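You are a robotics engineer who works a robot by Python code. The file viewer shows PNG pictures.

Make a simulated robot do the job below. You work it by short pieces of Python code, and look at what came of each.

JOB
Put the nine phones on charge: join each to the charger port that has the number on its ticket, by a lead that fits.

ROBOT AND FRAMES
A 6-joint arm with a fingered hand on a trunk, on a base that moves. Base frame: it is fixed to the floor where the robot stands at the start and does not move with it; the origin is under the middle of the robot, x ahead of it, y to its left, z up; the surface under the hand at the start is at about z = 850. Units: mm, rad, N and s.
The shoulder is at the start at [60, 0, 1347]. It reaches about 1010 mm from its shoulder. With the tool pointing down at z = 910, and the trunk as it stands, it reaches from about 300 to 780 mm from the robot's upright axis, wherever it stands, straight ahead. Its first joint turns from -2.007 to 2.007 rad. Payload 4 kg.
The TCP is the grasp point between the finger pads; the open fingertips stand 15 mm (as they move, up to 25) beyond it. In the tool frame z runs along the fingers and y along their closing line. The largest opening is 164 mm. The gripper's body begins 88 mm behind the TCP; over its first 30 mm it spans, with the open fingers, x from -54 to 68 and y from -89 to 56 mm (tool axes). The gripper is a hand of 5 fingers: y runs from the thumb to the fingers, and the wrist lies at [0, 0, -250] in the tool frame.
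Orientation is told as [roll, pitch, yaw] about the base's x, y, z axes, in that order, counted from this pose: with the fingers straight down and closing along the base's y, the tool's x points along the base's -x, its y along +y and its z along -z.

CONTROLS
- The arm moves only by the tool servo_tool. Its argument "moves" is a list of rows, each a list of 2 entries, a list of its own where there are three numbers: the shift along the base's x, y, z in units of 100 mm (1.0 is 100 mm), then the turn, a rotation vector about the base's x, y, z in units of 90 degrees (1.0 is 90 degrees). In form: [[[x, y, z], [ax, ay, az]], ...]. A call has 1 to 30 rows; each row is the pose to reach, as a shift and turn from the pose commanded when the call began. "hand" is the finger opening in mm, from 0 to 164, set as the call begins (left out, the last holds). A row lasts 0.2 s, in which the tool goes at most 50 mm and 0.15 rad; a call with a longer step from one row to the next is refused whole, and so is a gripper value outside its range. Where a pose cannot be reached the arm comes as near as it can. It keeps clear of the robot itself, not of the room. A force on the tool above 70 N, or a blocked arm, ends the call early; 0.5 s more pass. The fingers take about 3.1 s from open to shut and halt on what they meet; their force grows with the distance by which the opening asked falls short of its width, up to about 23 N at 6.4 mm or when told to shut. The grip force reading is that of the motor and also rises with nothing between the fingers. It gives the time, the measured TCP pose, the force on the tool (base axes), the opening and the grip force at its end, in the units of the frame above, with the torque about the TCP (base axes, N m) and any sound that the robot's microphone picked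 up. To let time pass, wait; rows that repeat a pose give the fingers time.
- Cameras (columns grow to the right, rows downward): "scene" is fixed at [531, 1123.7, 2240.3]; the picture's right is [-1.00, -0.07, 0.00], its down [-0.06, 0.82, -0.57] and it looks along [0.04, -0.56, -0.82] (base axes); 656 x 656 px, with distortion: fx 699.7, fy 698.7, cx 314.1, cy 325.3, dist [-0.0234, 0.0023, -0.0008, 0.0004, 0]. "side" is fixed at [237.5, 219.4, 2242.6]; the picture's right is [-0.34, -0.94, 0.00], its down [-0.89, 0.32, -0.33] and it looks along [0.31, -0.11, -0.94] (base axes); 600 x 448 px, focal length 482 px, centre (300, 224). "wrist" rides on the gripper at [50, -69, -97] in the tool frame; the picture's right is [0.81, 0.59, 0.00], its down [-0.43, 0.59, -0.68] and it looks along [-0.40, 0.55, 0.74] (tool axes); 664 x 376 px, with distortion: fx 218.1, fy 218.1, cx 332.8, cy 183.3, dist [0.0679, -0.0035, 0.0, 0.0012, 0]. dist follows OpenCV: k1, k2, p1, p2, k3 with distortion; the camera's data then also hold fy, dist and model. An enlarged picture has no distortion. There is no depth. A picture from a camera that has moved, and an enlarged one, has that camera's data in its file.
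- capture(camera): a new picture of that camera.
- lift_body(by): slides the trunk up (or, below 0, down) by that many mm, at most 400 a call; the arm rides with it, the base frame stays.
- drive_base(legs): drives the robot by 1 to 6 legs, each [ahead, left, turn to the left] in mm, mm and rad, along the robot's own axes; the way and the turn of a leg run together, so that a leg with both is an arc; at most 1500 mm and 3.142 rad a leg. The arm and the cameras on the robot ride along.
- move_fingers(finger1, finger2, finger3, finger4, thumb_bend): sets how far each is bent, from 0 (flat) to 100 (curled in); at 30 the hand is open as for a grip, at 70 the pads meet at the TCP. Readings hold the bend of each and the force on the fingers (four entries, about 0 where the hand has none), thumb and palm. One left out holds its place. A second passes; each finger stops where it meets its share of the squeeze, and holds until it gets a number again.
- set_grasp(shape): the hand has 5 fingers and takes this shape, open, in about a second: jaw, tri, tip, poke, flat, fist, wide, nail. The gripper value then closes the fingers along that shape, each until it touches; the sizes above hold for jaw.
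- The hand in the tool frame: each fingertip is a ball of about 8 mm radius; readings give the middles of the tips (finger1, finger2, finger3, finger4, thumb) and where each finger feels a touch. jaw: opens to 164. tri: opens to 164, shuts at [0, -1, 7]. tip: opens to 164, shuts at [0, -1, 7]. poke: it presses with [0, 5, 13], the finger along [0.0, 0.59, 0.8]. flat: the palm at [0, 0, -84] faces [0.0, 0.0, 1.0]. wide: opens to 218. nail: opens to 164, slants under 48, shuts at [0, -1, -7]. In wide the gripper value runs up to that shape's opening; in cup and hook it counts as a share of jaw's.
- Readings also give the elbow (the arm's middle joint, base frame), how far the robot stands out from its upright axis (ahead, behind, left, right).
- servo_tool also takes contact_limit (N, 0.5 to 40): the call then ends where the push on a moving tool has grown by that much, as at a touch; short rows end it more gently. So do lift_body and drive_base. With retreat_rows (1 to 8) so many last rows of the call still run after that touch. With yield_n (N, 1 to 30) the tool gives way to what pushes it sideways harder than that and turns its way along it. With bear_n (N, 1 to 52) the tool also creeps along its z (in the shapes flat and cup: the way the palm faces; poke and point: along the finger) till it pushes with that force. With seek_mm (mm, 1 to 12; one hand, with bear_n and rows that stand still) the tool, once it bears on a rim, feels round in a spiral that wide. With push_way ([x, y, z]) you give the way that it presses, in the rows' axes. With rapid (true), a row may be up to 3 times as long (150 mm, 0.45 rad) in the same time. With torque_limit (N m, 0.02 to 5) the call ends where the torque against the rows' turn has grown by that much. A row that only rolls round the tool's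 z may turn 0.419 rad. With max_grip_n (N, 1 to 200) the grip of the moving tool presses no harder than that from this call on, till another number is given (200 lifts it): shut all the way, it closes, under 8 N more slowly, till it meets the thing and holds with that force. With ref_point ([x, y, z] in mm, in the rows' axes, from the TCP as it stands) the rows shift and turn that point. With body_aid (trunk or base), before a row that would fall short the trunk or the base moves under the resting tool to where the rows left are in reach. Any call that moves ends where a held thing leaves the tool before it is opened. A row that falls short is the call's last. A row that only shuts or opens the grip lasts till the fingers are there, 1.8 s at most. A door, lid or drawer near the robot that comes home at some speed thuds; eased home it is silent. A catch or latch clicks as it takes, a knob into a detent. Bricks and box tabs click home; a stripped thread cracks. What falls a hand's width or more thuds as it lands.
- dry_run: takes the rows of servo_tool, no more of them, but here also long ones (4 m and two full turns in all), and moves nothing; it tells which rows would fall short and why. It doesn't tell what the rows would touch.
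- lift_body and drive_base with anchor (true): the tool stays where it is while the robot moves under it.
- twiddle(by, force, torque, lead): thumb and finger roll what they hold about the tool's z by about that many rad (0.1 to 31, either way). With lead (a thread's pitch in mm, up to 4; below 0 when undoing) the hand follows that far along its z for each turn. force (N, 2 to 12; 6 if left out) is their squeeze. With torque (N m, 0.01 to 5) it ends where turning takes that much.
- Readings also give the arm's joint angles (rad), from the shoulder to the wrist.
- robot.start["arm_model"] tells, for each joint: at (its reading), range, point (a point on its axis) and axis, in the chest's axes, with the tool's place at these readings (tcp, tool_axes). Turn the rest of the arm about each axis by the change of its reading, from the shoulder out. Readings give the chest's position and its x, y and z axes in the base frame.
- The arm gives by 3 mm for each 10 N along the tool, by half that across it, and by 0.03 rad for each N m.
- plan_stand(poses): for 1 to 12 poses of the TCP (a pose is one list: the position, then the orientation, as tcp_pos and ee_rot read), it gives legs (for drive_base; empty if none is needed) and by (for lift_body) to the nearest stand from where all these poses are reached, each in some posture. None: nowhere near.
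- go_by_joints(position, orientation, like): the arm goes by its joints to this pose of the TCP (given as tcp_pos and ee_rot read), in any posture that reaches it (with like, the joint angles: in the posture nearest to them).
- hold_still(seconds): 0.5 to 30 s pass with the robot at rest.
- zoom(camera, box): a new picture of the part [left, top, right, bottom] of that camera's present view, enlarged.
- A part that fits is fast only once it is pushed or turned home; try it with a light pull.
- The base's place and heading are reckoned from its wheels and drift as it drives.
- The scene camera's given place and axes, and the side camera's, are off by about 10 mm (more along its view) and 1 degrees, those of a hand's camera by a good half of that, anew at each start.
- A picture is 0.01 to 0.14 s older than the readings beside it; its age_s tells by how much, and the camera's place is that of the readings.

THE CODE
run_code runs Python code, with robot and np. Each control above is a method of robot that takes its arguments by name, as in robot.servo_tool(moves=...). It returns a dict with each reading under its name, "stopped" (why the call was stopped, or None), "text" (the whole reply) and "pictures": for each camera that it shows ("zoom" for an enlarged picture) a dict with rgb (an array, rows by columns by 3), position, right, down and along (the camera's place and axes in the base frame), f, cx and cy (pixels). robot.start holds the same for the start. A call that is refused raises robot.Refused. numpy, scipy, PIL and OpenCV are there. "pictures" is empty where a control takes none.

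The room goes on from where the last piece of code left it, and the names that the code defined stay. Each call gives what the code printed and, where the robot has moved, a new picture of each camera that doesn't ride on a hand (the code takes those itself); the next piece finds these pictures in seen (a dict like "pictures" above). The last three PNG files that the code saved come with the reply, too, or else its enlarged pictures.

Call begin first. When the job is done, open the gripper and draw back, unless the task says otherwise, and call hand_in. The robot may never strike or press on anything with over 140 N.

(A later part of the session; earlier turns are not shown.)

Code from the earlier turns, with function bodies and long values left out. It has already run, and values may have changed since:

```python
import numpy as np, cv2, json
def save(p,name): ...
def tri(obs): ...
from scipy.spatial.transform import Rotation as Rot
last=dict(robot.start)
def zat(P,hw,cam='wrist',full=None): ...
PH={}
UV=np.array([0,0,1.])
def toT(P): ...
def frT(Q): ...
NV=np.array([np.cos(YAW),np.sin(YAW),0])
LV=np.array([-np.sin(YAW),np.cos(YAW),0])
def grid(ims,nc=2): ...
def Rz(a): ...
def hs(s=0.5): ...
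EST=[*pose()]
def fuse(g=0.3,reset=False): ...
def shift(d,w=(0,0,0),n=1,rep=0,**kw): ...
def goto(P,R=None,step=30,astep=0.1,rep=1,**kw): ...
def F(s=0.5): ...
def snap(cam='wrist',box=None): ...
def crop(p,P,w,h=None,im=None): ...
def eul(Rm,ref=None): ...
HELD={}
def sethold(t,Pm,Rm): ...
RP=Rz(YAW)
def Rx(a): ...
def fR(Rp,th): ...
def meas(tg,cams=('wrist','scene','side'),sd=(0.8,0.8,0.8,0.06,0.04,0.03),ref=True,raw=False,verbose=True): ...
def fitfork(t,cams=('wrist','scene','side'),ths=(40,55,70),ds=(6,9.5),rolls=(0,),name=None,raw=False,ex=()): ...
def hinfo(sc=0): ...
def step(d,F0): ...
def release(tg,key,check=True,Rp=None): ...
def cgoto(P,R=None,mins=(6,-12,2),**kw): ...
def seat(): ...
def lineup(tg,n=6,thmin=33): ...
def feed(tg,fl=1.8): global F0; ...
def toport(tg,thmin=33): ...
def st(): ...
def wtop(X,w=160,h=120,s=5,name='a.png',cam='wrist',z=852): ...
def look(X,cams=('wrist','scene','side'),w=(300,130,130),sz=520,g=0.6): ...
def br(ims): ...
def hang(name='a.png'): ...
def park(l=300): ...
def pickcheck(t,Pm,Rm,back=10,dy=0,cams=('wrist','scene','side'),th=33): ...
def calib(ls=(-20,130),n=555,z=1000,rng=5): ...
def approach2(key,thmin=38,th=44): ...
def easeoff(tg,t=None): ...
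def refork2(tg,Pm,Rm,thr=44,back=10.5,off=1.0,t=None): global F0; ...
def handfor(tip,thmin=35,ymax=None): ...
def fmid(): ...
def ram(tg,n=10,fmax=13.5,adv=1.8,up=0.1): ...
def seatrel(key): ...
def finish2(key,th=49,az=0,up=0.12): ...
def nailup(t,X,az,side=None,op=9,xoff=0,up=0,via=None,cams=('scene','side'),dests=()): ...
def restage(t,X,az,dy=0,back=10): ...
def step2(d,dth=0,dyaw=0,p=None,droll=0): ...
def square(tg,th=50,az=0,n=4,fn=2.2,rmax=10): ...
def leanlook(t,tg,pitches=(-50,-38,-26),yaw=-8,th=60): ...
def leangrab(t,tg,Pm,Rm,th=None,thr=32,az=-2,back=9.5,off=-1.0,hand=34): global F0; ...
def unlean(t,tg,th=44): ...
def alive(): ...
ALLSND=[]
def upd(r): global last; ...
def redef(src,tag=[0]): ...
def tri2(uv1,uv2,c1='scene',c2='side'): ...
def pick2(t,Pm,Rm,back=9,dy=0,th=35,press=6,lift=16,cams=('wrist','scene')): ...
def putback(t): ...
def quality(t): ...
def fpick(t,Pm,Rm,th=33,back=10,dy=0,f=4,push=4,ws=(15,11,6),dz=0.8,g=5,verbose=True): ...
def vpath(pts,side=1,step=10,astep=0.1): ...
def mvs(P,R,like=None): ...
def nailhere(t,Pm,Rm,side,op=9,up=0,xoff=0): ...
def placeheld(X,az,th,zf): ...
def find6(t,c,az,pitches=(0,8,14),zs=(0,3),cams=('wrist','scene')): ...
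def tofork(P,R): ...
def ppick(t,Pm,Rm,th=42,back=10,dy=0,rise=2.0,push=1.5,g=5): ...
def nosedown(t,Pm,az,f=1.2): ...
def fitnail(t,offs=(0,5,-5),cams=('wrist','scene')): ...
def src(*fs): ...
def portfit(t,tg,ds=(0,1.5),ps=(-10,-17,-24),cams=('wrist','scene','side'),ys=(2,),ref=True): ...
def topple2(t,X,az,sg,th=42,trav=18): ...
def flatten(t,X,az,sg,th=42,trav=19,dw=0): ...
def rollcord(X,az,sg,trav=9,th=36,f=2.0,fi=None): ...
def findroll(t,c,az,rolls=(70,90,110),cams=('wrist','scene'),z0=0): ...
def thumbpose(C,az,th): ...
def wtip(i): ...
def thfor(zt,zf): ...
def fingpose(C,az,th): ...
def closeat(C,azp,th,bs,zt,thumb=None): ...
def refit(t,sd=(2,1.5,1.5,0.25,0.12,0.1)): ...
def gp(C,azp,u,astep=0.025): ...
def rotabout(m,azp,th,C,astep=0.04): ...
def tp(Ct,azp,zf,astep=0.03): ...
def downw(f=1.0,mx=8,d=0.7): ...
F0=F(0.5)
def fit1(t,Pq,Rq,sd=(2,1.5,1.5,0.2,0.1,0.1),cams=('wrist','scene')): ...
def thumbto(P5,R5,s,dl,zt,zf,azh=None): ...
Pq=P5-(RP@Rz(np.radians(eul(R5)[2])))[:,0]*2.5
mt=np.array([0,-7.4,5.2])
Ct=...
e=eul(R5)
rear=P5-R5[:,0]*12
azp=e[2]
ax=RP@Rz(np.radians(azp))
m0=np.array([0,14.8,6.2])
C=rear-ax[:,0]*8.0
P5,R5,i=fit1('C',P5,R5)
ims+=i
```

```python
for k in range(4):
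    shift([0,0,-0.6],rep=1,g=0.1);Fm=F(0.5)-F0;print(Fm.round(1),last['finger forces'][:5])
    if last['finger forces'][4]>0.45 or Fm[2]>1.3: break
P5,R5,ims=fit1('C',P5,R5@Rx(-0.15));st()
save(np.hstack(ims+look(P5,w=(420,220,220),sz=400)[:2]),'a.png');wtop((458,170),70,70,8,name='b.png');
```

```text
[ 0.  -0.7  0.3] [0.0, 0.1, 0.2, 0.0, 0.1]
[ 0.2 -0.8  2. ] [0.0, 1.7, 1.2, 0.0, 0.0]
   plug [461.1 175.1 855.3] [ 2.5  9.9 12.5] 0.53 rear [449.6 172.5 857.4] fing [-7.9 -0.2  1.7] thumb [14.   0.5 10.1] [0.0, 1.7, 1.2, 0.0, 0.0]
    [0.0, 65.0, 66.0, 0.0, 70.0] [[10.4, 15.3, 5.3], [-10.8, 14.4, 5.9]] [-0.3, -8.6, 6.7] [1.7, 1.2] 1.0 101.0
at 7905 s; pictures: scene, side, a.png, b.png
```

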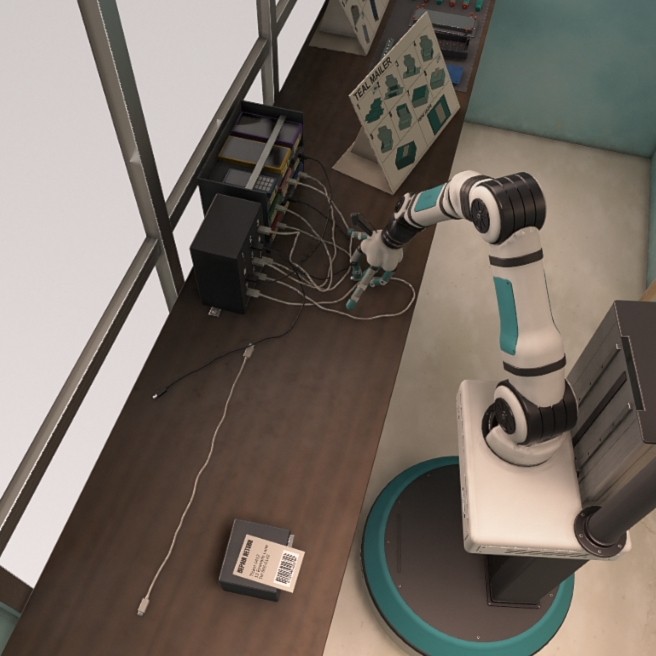

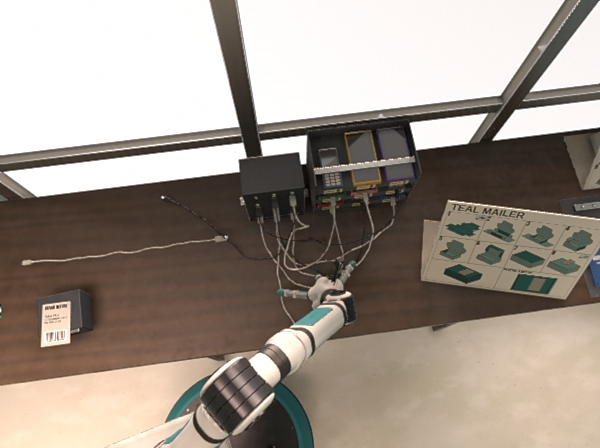

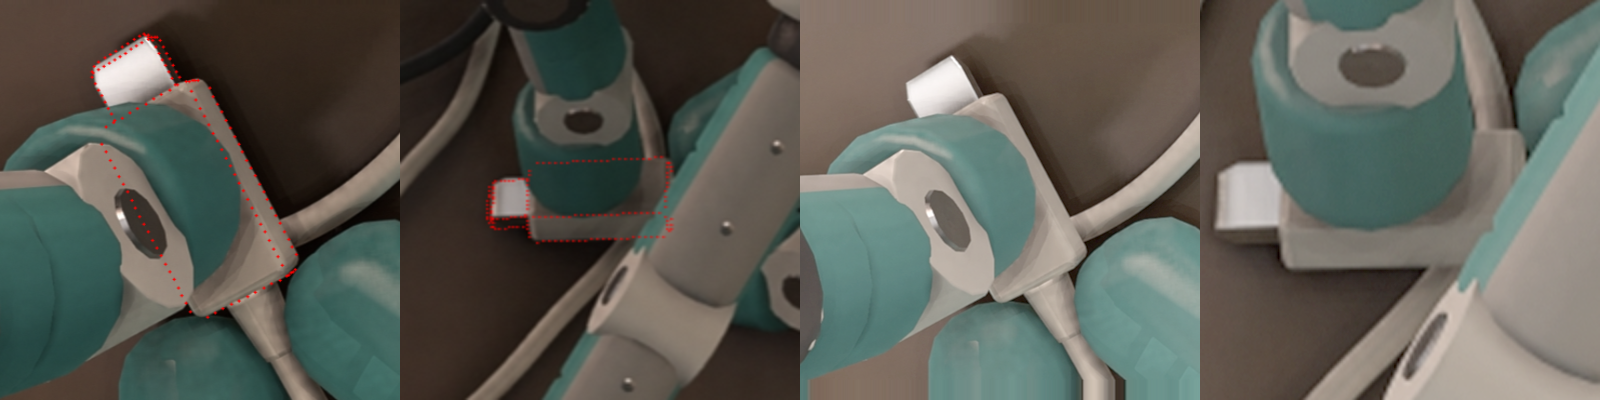

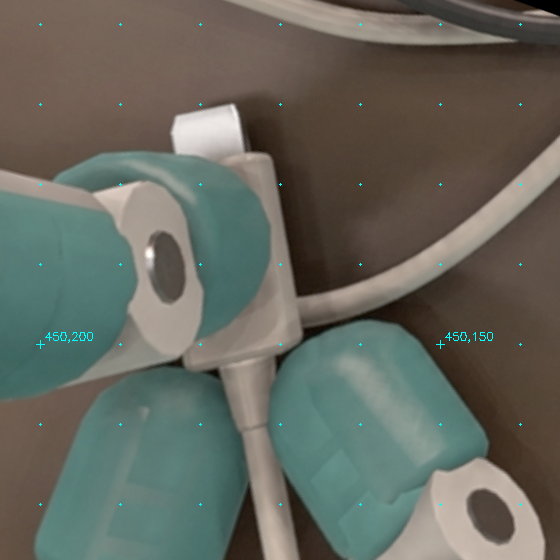

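```python
shift(-ax[:,0]*1.5,rep=1,hand=6,max_grip_n=5,g=0.1);hs(0.5);st();print(last['finger forces'],last.get('touch'),(F(0.5)-F0).round(1))
sethold('C',P5+ax[:,0]*3,R5)
shift([0,0,14],n=3,rep=1);hs(0.5);st();print(last['finger forces'],last.get('touch'))
ims=fitfork('C',cams=('wrist','scene'),ths=(32,42),ds=(5,8.5),rolls=(0,));print(quality('C'));save(grid(br(ims)),'a.png')
```

```text
[0.0, 68.0, 68.0, 0.0, 68.0] [[7.9, 8.7, 7.2], [-9.7, 8.1, 7.0]] [-0.4, -11.2, 5.5] [2.1, 2.2] 0.1 6.1
[0.0, 2.1, 2.2, 0.0, 0.0, 0.0] [None, [2.4, 7.4, 8.9], [-1.9, 8.8, 9.0], None, None] [-0.5 -0.7 -0.1]
    [0.0, 68.0, 68.0, 0.0, 68.0] [[8.6, 10.5, 7.0], [-8.3, 9.5, 6.4]] [-0.4, -11.2, 5.5] [5.0, 5.5] 0.1 7.3
[0.1, 5.0, 5.5, 0.0, 0.0, 0.1] [None, [2.0, 9.4, 7.4], [-1.6, 9.7, 8.5], None, None]
[0.5, 0.49, 0.48, 0.48]
held [-0.2 -5.9 20. ] rear [-0.5  4.1 13.4] theta 33.6 rel rpy [ 3.8  0.  -1. ] world [ 3.6 10.1 13.1] 0.46
   fingers behind face 8.6, above axis 2.3, side 0.6 [5.0, 5.5]
True
at 7908 s; pictures: scene, side, a.png
```

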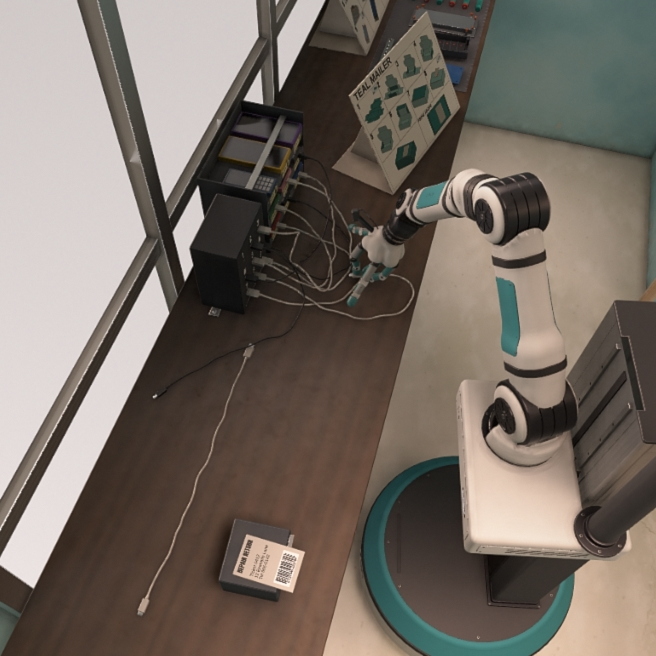

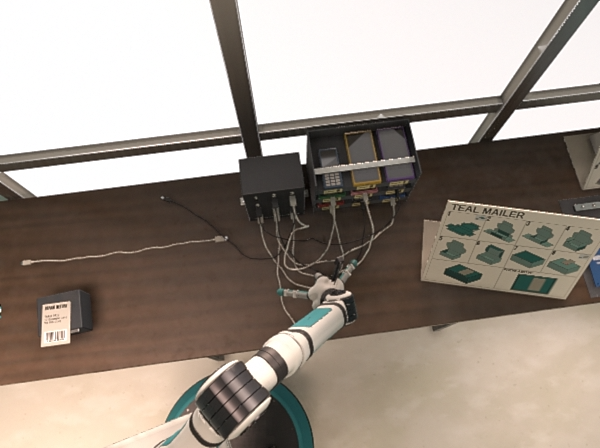

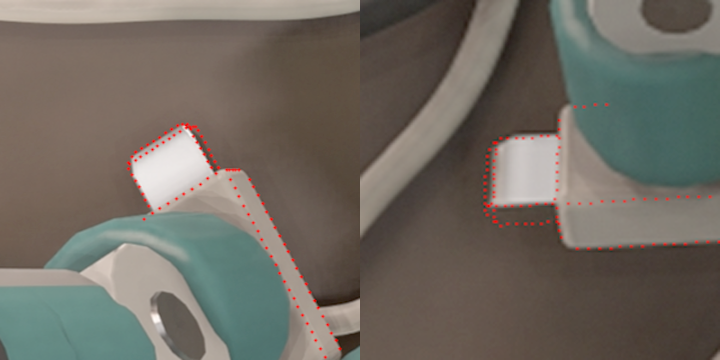

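```python
F0=F(0.5)
slidez((462,160),5,34,940);st()
slidez((480,110),0,35,1030);st()
slidez((530,50),0,36,1045);slidez((580,20),0,38,1042);st();print(toT(F(0.5)-F0).round(2),last.get('touch'))
tg=PH[8];P,R,_=handfor(tg-28*NV,38);cgoto(P,R,step=7,astep=0.04);hs(0.6);st();print(toT(F(0.5)-F0).round(2))
ims=meas(tg,cams=('wrist','scene'),sd=(1.5,1.5,1.5,0.15,0.1,0.06),verbose=True);hinfo();seat();print(last.get('touch'))
save(grid(br(ims)),'a.png');hang('c.png')
```

```text
slide [462.4 160.5 939.9] [0.0, 8.5, 9.0, 0.1, 0.0]
    [0.0, 68.0, 68.0, 0.0, 68.0] [[7.5, 9.4, 7.5], [-7.5, 8.3, 7.2]] [-0.4, -11.2, 5.5] [8.5, 9.0] 0.1 7.1
slide [ 480.3  109.9 1030. ] [0.0, 10.5, 11.2, 0.0, 0.1]
    [0.0, 68.0, 68.0, 0.0, 68.0] [[7.5, 9.4, 7.5], [-7.5, 8.3, 7.2]] [-0.4, -11.2, 5.5] [10.5, 11.2] 0.2 7.0
slide [ 530.    50.2 1044.9] [0.0, 6.4, 5.7, 0.0, 0.1]
slide [ 579.8   19.5 1041.7] [0.0, 4.8, 4.4, 0.0, 0.1]
    [0.0, 69.0, 69.0, 0.0, 68.0] [[5.8, 8.9, 6.2], [-4.9, 9.4, 6.0]] [-0.4, -11.2, 5.5] [4.8, 4.4] 0.0 7.0
[0.38 0.35 1.  ] [None, [1.5, 10.1, 12.7], [-0.5, 10.4, 12.2], None, None]
    [0.0, 69.0, 69.0, 0.0, 68.0] [[7.5, 10.1, 6.3], [-5.0, 9.0, 6.0]] [-0.4, -11.2, 5.5] [2.5, 2.8] 0.0 7.1
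[ 0.16 -0.14  0.65]
ports [('p', 8)] corr [-0.27  0.56  0.02] [0.1 0.  0.4] res [-0.  0.]
tip [-29.33  -1.52   5.09] rpy [  0.9 -17.2  -1.3] sc 0.49 held [ 1.3 -6.  19.3]
held [ 1.3 -6.  19.3] rear [ 0.6  5.2 15. ] theta 20.9 rel rpy [ 3.9  0.  -3.3] world [  0.9 -17.2  -1.3] 0
   fingers behind face 6.9, above axis 7.0, side -0.3 [2.1, 3.0]
[None, [2.7, 10.1, 11.8], [-1.3, 10.2, 14.0], None, None]
at 7927 s; pictures: scene, side, a.png, c.png
```

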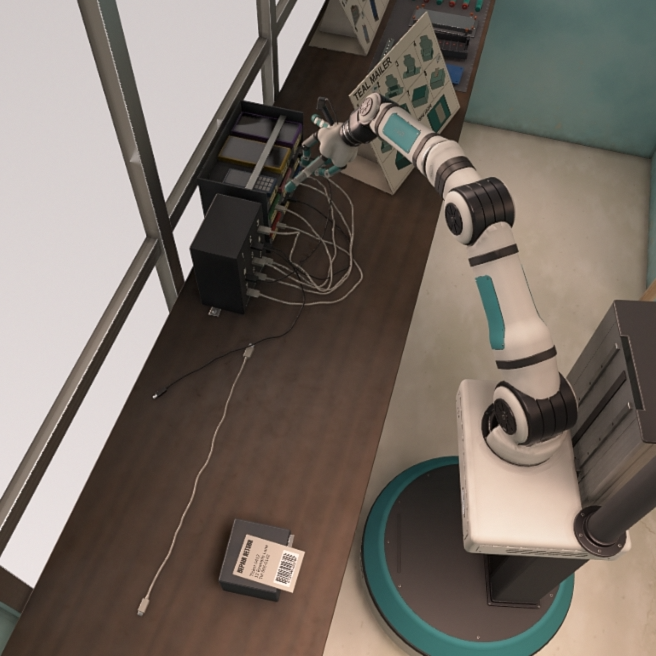

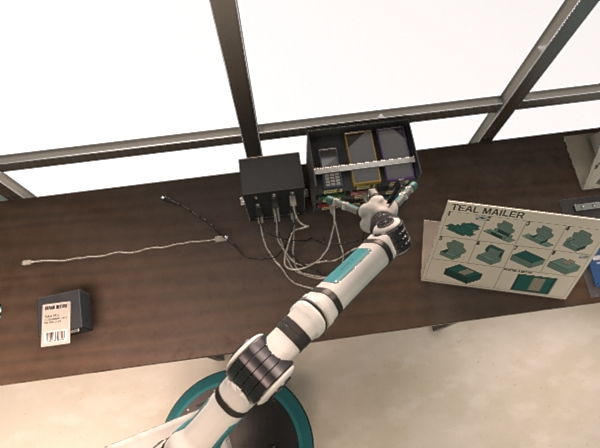

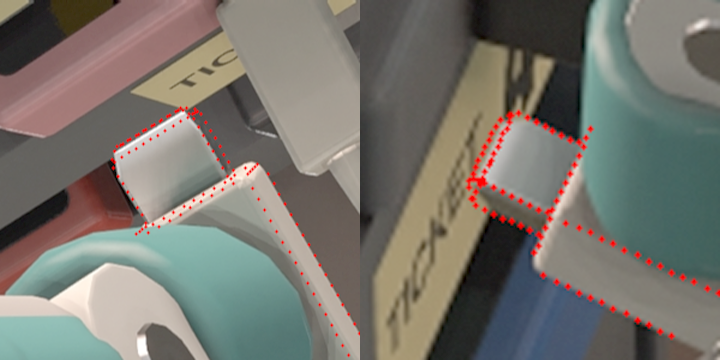

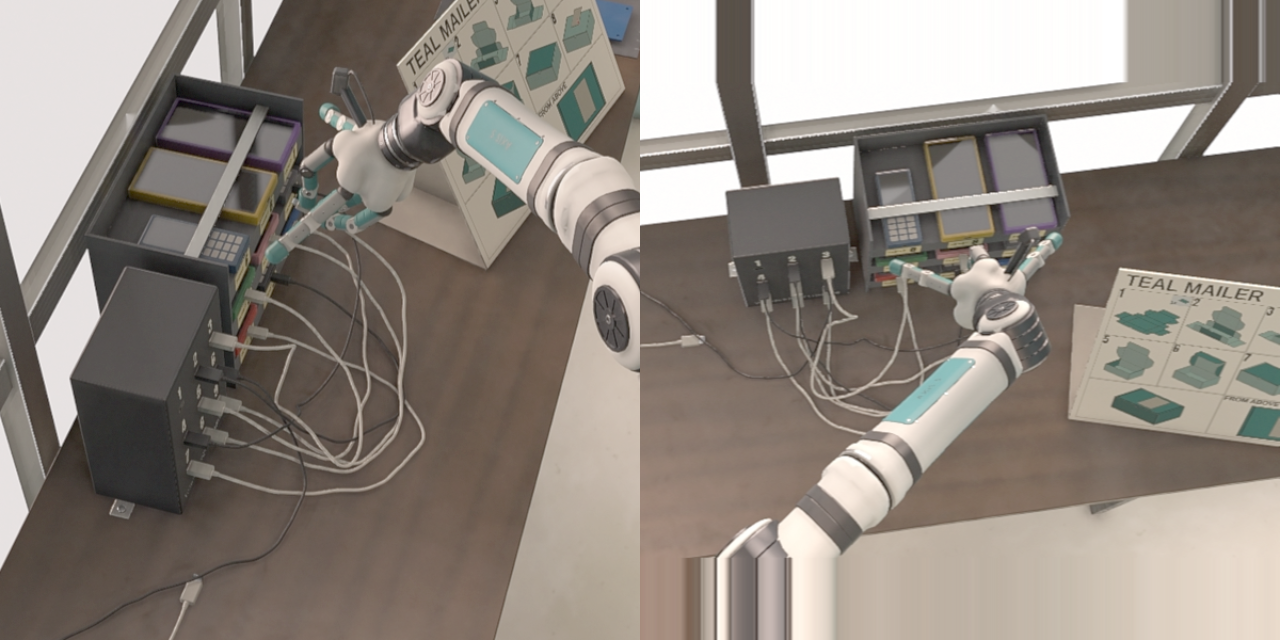

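```python
Rp_=RP@Rot.from_euler('xyz',[0,0,0],degrees=True).as_matrix();R=fR(RP,21.5)
rear_t=HELD['P']-HELD['R'][:,0]*12
P0_=frT([640,14,1045.5])-R@rear_t;P1_=frT([689.5,14,1045.5])-R@rear_t
r=goto(P0_,R,step=8,astep=0.07,g=0.1);r=goto(P1_,R,step=9,g=0.1);st()
Fb=F(0.5)
for k in range(8):
    r=shift([0,0,-1.3],rep=1,g=0.1);Fm=toT(np.array(last['mean force'] if 'mean force' in last else last['wrist_force'])-Fb);print(Fm.round(1),last['finger forces'][:5],toT(wtip(4)).round(1),r['stopped'] or '')
    if last['finger forces'][4]>0.5 or Fm[2]>2: break
save(np.hstack(look(frT([700,14,1041]),w=(420,220,220))),'a.png');hang('c.png')
```

```text
goto err 39.2 0.006 time: 7929.3
tcp_pos: [646.8, -107.3, 1062.0]
ee_rot: [-0.381, -0.001, 1.379]
wrist_force: [0.1, -0.6, 0.5]
ft_torque: [-0.01, -0.06, 0.0]
grip_width: 6.8
finger_force: 0.1
shape: tri
bend: [0.0, 69.0
    [0.0, 69.0, 69.0, 0.0, 68.0] [[5.8, 9.2, 5.9], [-6.3, 9.1, 6.0]] [-0.4, -11.2, 5.5] [3.0, 2.2] 0.1 6.8
[-0.8 -0.2 -0. ] [0.0, 1.9, 2.4, 0.1, 0.0] [ 662.2   15.  1060.1] 
[ 0.1 -0.2  0.1] [0.0, 1.7, 1.9, 0.0, 0.0] [ 662.3   15.1 1058.9] 
[-0.3  0.4  0.8] [0.0, 1.3, 1.3, 0.0, 0.1] [ 662.5   15.1 1057.4] 
[ 0.3 -0.1 -0.6] [0.1, 0.9, 0.6, 0.0, 0.1] [ 662.6   15.1 1056.1] 
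[-0.  -0.7 -0.2] [0.0, 0.5, 0.5, 0.0, 0.0] [ 662.8   15.3 1054.8] 
[-0.3  0.2  0.4] [0.0, 0.3, 0.2, 0.1, 0.0] [ 662.9   15.3 1053.3] 
[-0.3  0.2  0.7] [0.0, 0.0, 0.0, 0.0, 0.0] [ 662.8   15.4 1052. ] 
[-0.2  0.3 -0.1] [0.1, 0.1, 0.0, 0.1, 0.0] [ 662.9   15.4 1050.6]
at 7938 s; pictures: scene, side, a.png, c.png
```

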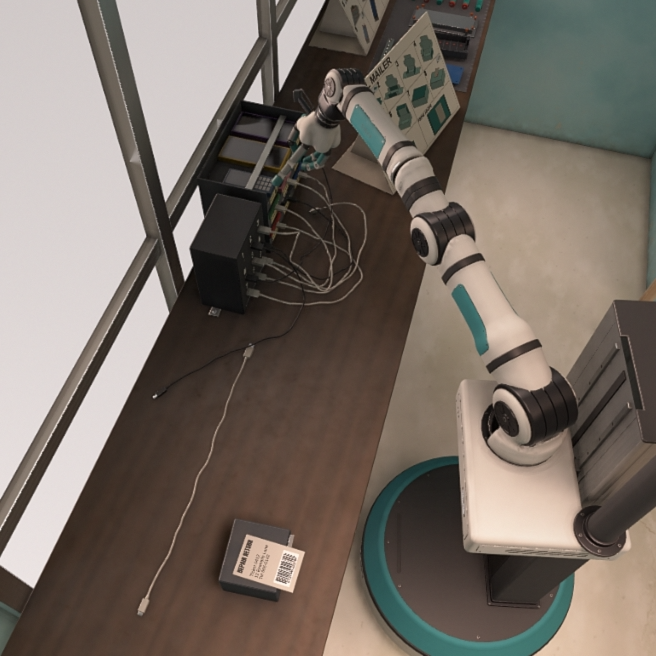

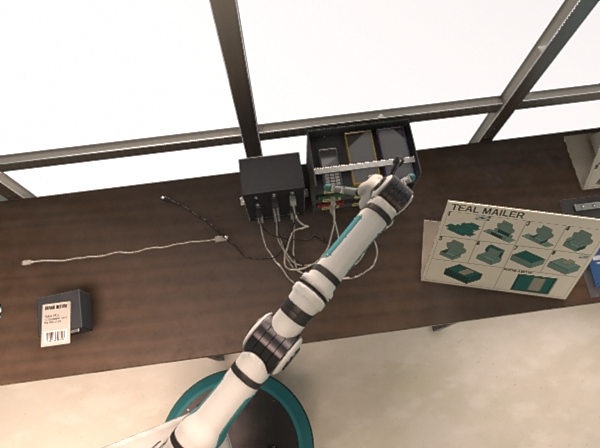

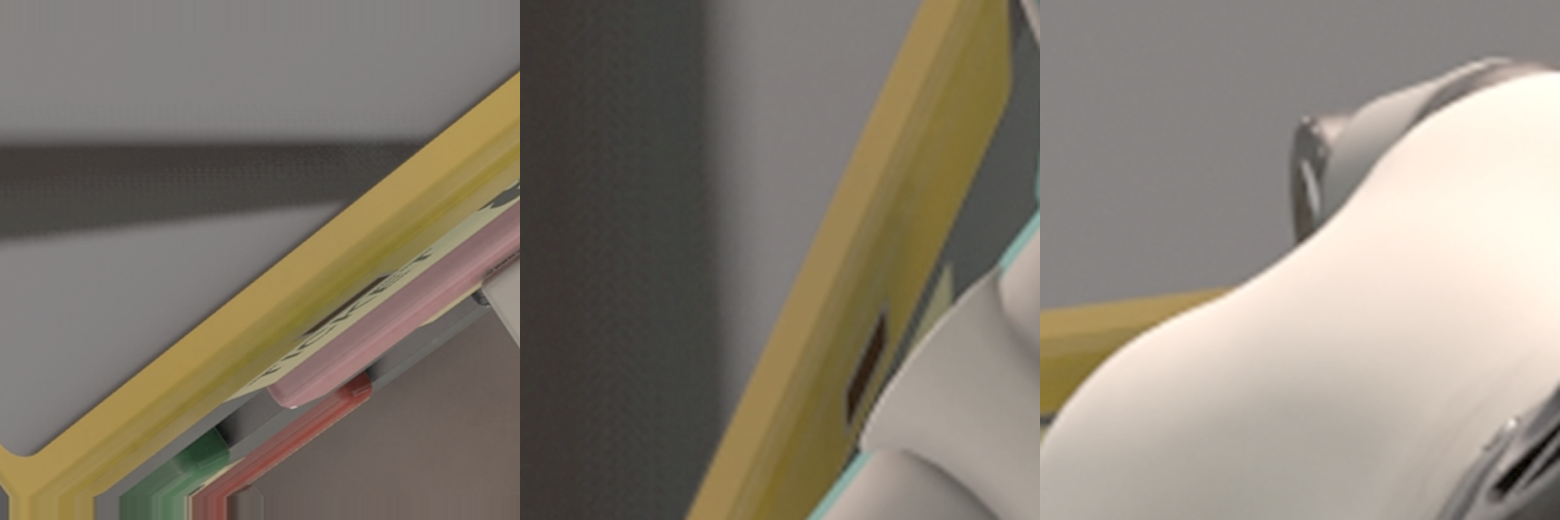

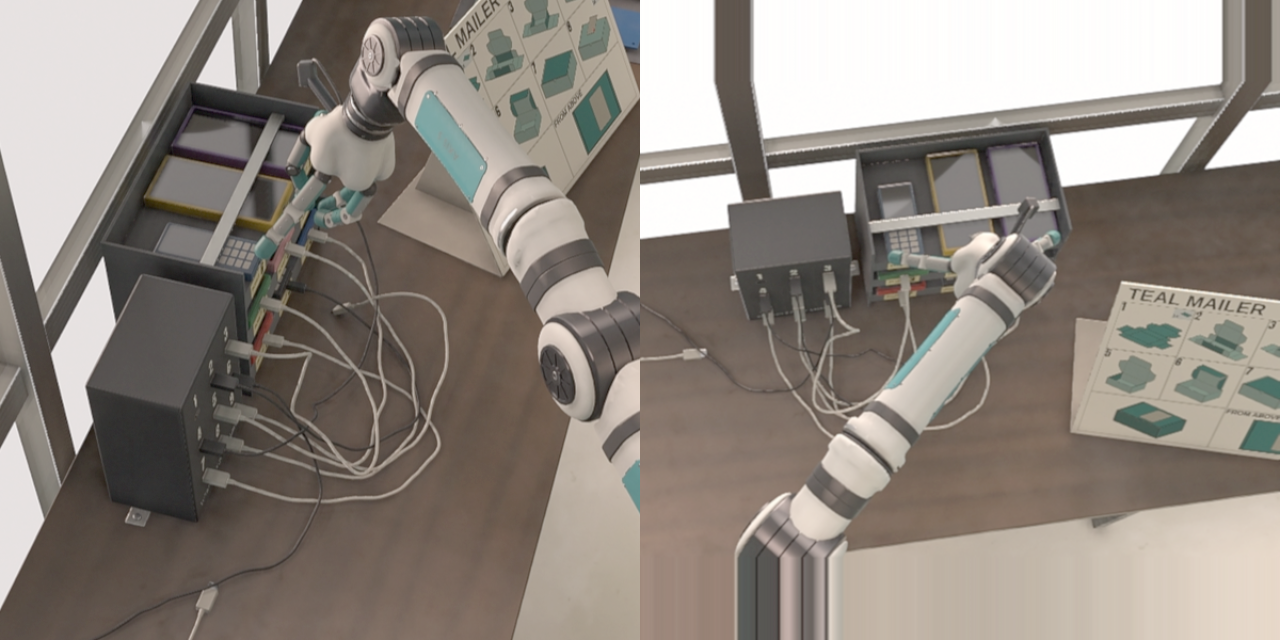

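```python
HELD.clear();print(ALLSND[-2:]);fuse(reset=True)
shift([0,0,0],rep=0,hand=19)
P,R=fingpose(frT([520,20,1060]),0,40);cgoto(P,R,step=15,mins=(6,-12,-20));hs()
P,R=fingpose(frT([470,-20,1040]),0,40);cgoto(P,R,step=15);hs()
c=frT([590,55,880]);ims=[cv2.resize(crop(zat(c,110,k),c,600),(640,640)) for k in('scene','side')];save(np.hstack(br(ims)),'a.png')
wtop((560,60),260,220,3.5,name='b.png');
```

```text
[(7071.3, 'heard: snap'), (7217.3, 'heard: snap')]
at 7944 s; pictures: scene, side, a.png, b.png
```

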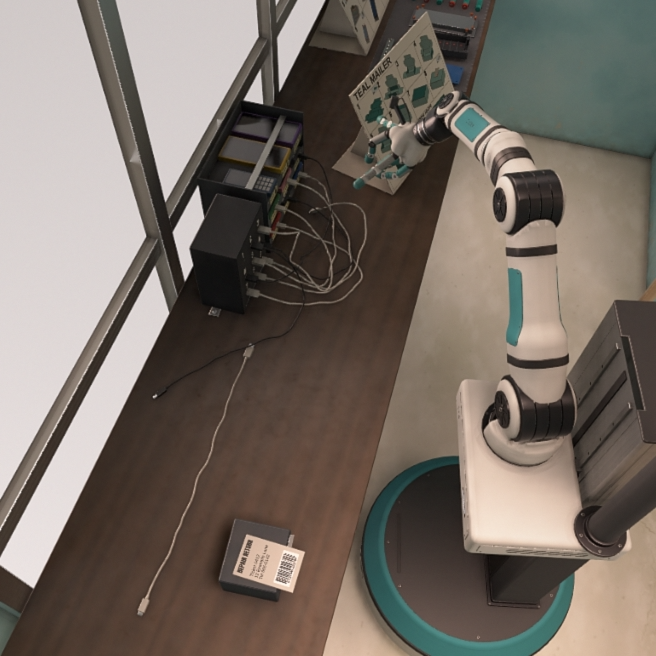

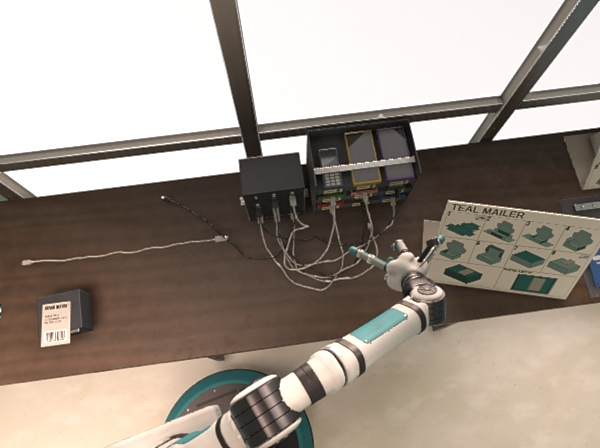

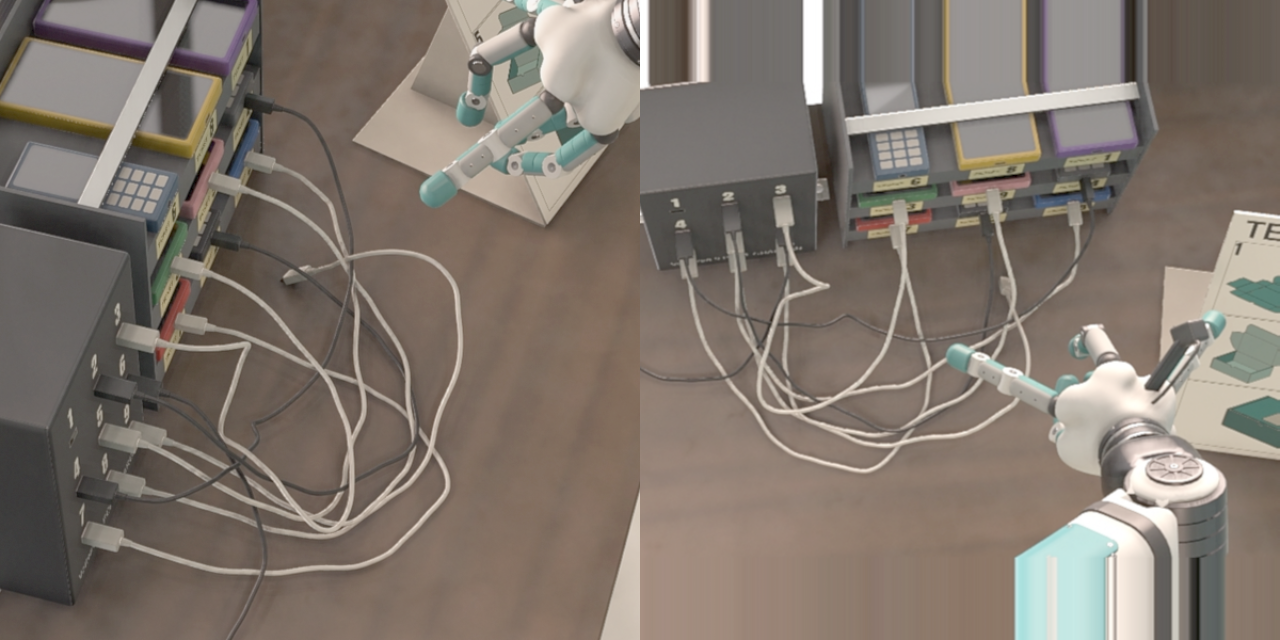

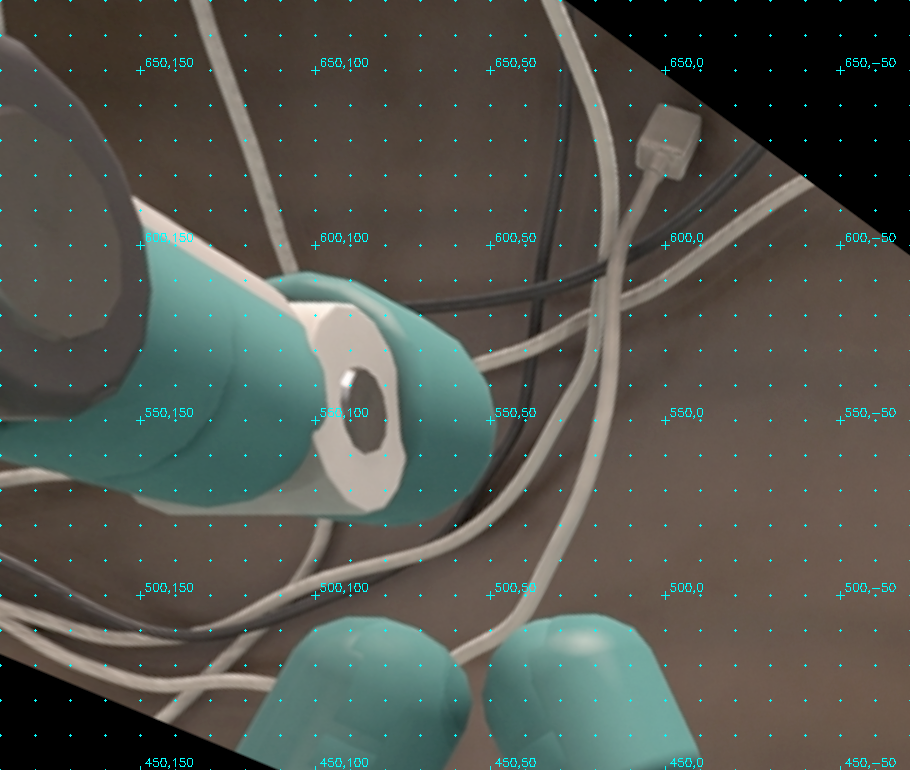

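```python
P,R=fingpose(frT([400,-10,1060]),0,45);cgoto(P,R,step=15);hs()
a=wtop((560,10),300,260,2.6,name=None,cam='scene');b=wtop((560,10),300,260,2.6,name=None,cam='side');save(np.hstack([a,b]),'a.png')
for k in('scene','side'): print(k,toT(snap(k)['position']).round(0))
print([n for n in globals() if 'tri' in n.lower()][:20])
```

```text
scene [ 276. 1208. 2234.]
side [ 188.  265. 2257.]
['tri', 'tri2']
at 7946 s; pictures: scene, side, a.png
```

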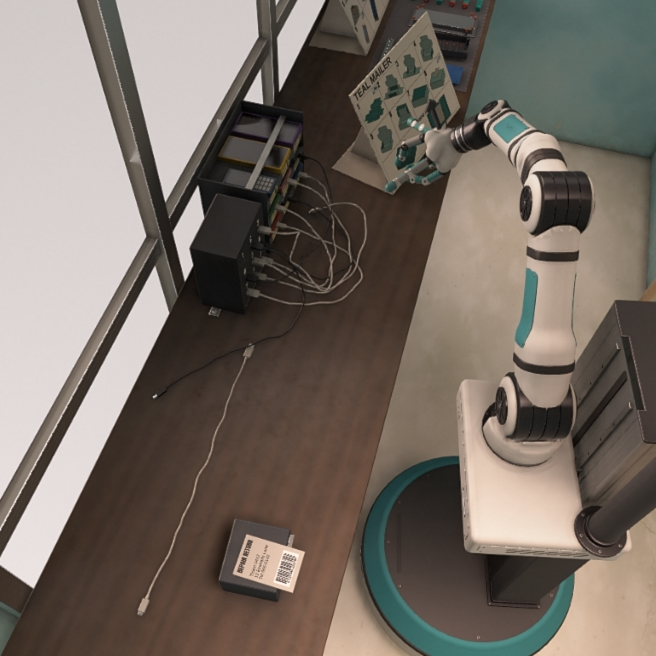

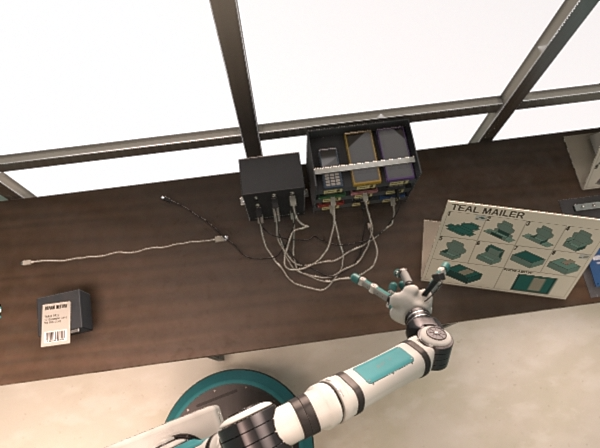

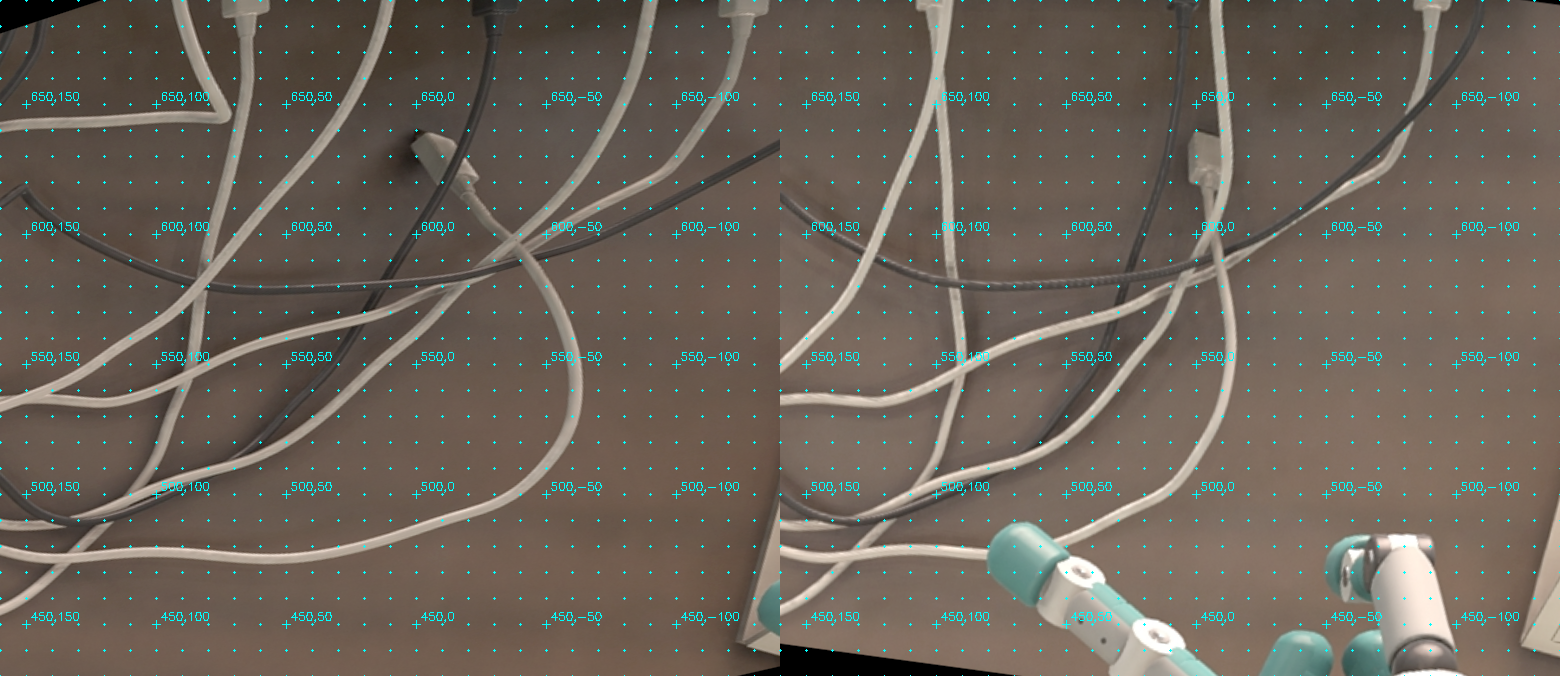

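```python
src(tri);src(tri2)
shift([0,0,0],rep=0,hand=30)
P,R=fingpose(frT([525,0,985]),3,20);cgoto(P,R,step=15);hs()
P,R=fingpose(frT([538,0,945]),3,20);cgoto(P,R,step=8);hs()
ims=[wtop((545,0),100,140,4,name=None,cam=k,z=917) for k in('wrist','scene','side')];save(np.hstack(ims),'a.png')
```

```text
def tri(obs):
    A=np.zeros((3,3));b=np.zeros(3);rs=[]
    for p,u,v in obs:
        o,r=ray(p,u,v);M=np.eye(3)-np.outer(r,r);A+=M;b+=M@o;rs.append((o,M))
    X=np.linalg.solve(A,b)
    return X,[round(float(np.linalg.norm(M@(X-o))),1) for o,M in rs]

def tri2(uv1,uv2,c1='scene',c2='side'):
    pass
at 7952 s; pictures: scene, side, a.png
```

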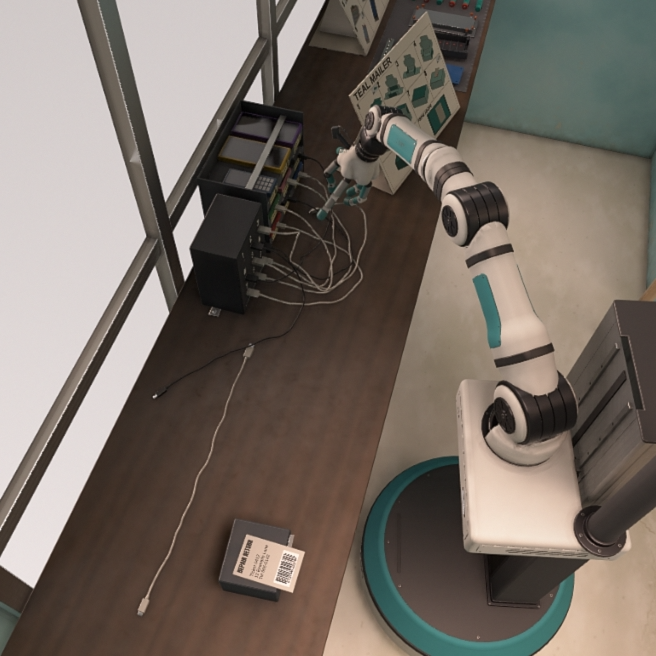

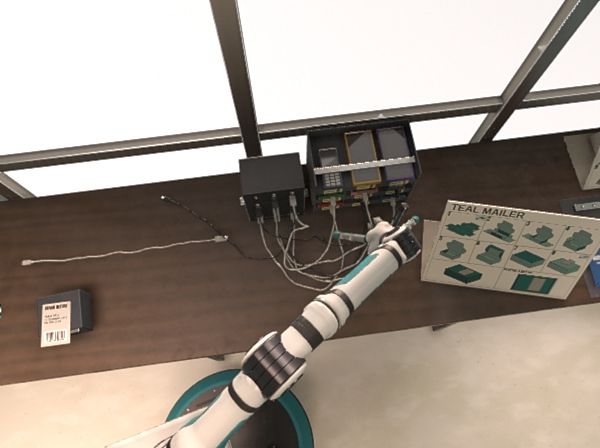

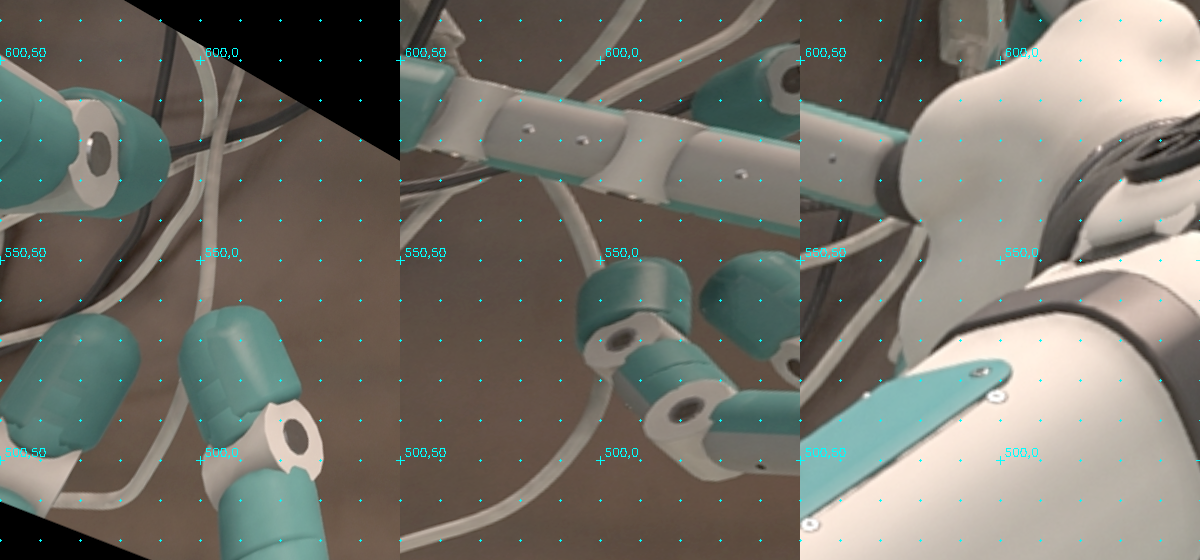

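```python
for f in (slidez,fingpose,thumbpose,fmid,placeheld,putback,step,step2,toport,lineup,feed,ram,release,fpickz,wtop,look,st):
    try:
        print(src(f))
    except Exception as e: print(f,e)
st()
```

```text
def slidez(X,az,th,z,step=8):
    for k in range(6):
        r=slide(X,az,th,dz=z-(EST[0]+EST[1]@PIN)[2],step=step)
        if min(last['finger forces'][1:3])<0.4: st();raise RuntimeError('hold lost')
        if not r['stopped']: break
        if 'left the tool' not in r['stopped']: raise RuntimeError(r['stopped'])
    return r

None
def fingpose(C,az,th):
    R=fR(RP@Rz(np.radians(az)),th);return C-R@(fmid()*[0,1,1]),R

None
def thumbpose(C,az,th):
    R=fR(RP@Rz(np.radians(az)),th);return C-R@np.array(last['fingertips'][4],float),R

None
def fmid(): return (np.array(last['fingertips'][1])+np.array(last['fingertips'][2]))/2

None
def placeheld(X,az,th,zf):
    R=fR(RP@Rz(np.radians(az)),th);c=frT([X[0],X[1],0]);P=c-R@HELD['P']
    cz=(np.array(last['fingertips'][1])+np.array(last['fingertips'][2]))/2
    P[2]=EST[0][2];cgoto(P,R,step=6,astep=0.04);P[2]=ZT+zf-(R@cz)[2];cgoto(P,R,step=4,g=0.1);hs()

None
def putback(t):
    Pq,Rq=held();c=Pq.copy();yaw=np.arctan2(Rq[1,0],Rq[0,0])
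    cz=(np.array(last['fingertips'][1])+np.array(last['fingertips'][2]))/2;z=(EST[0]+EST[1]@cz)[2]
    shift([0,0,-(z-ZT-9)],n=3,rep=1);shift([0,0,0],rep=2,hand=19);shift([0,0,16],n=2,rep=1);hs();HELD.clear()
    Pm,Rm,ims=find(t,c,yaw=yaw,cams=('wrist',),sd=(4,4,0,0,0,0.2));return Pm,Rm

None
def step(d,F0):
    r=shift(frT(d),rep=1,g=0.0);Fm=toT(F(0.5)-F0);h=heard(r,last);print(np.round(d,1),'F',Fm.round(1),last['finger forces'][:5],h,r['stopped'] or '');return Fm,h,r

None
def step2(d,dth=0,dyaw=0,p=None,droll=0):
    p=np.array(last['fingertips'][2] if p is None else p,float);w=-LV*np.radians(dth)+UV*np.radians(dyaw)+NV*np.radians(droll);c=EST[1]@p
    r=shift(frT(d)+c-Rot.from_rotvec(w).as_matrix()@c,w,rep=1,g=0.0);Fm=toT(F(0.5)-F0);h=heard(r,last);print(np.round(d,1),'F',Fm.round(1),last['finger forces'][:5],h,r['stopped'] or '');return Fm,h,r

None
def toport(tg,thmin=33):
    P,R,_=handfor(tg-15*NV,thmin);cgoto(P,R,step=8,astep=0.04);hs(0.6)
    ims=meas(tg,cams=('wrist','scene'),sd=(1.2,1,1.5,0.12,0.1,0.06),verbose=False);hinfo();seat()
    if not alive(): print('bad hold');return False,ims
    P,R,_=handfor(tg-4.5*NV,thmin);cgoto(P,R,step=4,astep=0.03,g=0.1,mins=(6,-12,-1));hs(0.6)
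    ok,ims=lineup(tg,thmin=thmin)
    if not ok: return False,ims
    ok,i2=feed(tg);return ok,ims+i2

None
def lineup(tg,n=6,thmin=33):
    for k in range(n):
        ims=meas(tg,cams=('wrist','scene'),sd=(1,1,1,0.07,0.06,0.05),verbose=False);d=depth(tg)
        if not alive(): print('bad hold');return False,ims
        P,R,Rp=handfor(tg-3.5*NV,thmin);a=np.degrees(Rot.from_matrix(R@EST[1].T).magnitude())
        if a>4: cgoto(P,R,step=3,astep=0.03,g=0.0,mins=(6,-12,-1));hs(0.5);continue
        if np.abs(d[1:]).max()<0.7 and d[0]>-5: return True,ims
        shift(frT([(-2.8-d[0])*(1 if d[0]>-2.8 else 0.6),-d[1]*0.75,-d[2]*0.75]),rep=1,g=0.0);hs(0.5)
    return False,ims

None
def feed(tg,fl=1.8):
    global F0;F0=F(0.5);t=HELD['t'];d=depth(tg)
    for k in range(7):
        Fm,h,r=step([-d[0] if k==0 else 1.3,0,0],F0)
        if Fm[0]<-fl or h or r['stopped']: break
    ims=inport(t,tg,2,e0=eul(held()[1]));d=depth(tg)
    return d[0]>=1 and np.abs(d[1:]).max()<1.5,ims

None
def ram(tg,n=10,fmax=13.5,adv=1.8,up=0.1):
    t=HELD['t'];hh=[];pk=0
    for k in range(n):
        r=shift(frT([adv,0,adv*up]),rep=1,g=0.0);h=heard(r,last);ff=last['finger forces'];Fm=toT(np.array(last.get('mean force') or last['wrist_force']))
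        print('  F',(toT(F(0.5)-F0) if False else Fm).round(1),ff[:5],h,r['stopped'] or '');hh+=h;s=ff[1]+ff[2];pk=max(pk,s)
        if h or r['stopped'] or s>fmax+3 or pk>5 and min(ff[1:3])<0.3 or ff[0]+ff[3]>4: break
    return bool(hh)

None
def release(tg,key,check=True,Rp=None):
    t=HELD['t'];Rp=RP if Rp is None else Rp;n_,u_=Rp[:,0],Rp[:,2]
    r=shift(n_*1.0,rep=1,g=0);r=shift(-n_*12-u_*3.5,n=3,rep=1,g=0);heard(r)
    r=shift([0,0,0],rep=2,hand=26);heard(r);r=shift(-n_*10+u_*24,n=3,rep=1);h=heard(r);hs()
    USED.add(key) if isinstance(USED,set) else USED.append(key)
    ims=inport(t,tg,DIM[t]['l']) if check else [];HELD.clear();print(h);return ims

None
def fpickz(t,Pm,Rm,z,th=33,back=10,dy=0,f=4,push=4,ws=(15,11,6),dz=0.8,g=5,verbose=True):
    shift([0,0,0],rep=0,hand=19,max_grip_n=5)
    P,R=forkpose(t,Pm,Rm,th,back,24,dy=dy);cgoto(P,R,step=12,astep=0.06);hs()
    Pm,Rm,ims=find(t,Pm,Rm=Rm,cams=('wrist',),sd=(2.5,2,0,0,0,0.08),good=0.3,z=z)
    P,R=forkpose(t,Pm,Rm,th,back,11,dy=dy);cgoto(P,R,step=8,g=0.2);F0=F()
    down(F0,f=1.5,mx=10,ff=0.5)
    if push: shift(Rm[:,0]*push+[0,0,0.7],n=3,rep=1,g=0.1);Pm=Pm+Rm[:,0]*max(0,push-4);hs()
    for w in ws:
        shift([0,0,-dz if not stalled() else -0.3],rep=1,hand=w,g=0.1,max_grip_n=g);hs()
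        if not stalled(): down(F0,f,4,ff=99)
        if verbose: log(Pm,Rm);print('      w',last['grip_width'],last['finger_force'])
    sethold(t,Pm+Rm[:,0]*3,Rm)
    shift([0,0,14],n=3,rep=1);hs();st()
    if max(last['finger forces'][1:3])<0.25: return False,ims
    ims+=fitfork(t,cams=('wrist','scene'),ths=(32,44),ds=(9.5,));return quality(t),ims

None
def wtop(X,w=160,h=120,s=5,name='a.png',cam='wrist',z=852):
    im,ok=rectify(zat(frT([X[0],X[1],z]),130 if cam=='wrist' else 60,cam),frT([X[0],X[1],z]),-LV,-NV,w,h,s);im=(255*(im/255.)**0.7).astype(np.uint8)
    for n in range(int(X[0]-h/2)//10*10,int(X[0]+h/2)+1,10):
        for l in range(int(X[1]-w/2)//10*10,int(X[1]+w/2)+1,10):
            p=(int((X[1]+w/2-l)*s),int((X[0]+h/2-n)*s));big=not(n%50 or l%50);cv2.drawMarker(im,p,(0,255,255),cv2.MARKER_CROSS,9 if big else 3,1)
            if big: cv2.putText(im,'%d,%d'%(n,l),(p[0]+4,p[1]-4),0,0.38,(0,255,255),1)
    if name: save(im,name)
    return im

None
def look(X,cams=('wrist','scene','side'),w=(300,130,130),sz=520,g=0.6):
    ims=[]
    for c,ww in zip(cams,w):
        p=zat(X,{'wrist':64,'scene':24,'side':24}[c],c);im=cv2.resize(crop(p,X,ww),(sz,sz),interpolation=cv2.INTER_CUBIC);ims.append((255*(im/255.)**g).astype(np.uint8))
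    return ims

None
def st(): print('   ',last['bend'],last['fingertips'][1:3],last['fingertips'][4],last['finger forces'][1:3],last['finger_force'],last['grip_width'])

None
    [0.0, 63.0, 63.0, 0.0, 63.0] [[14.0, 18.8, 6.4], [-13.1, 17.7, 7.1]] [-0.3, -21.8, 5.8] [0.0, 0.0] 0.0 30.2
at 7952 s; pictures: none, as the robot has not moved
```

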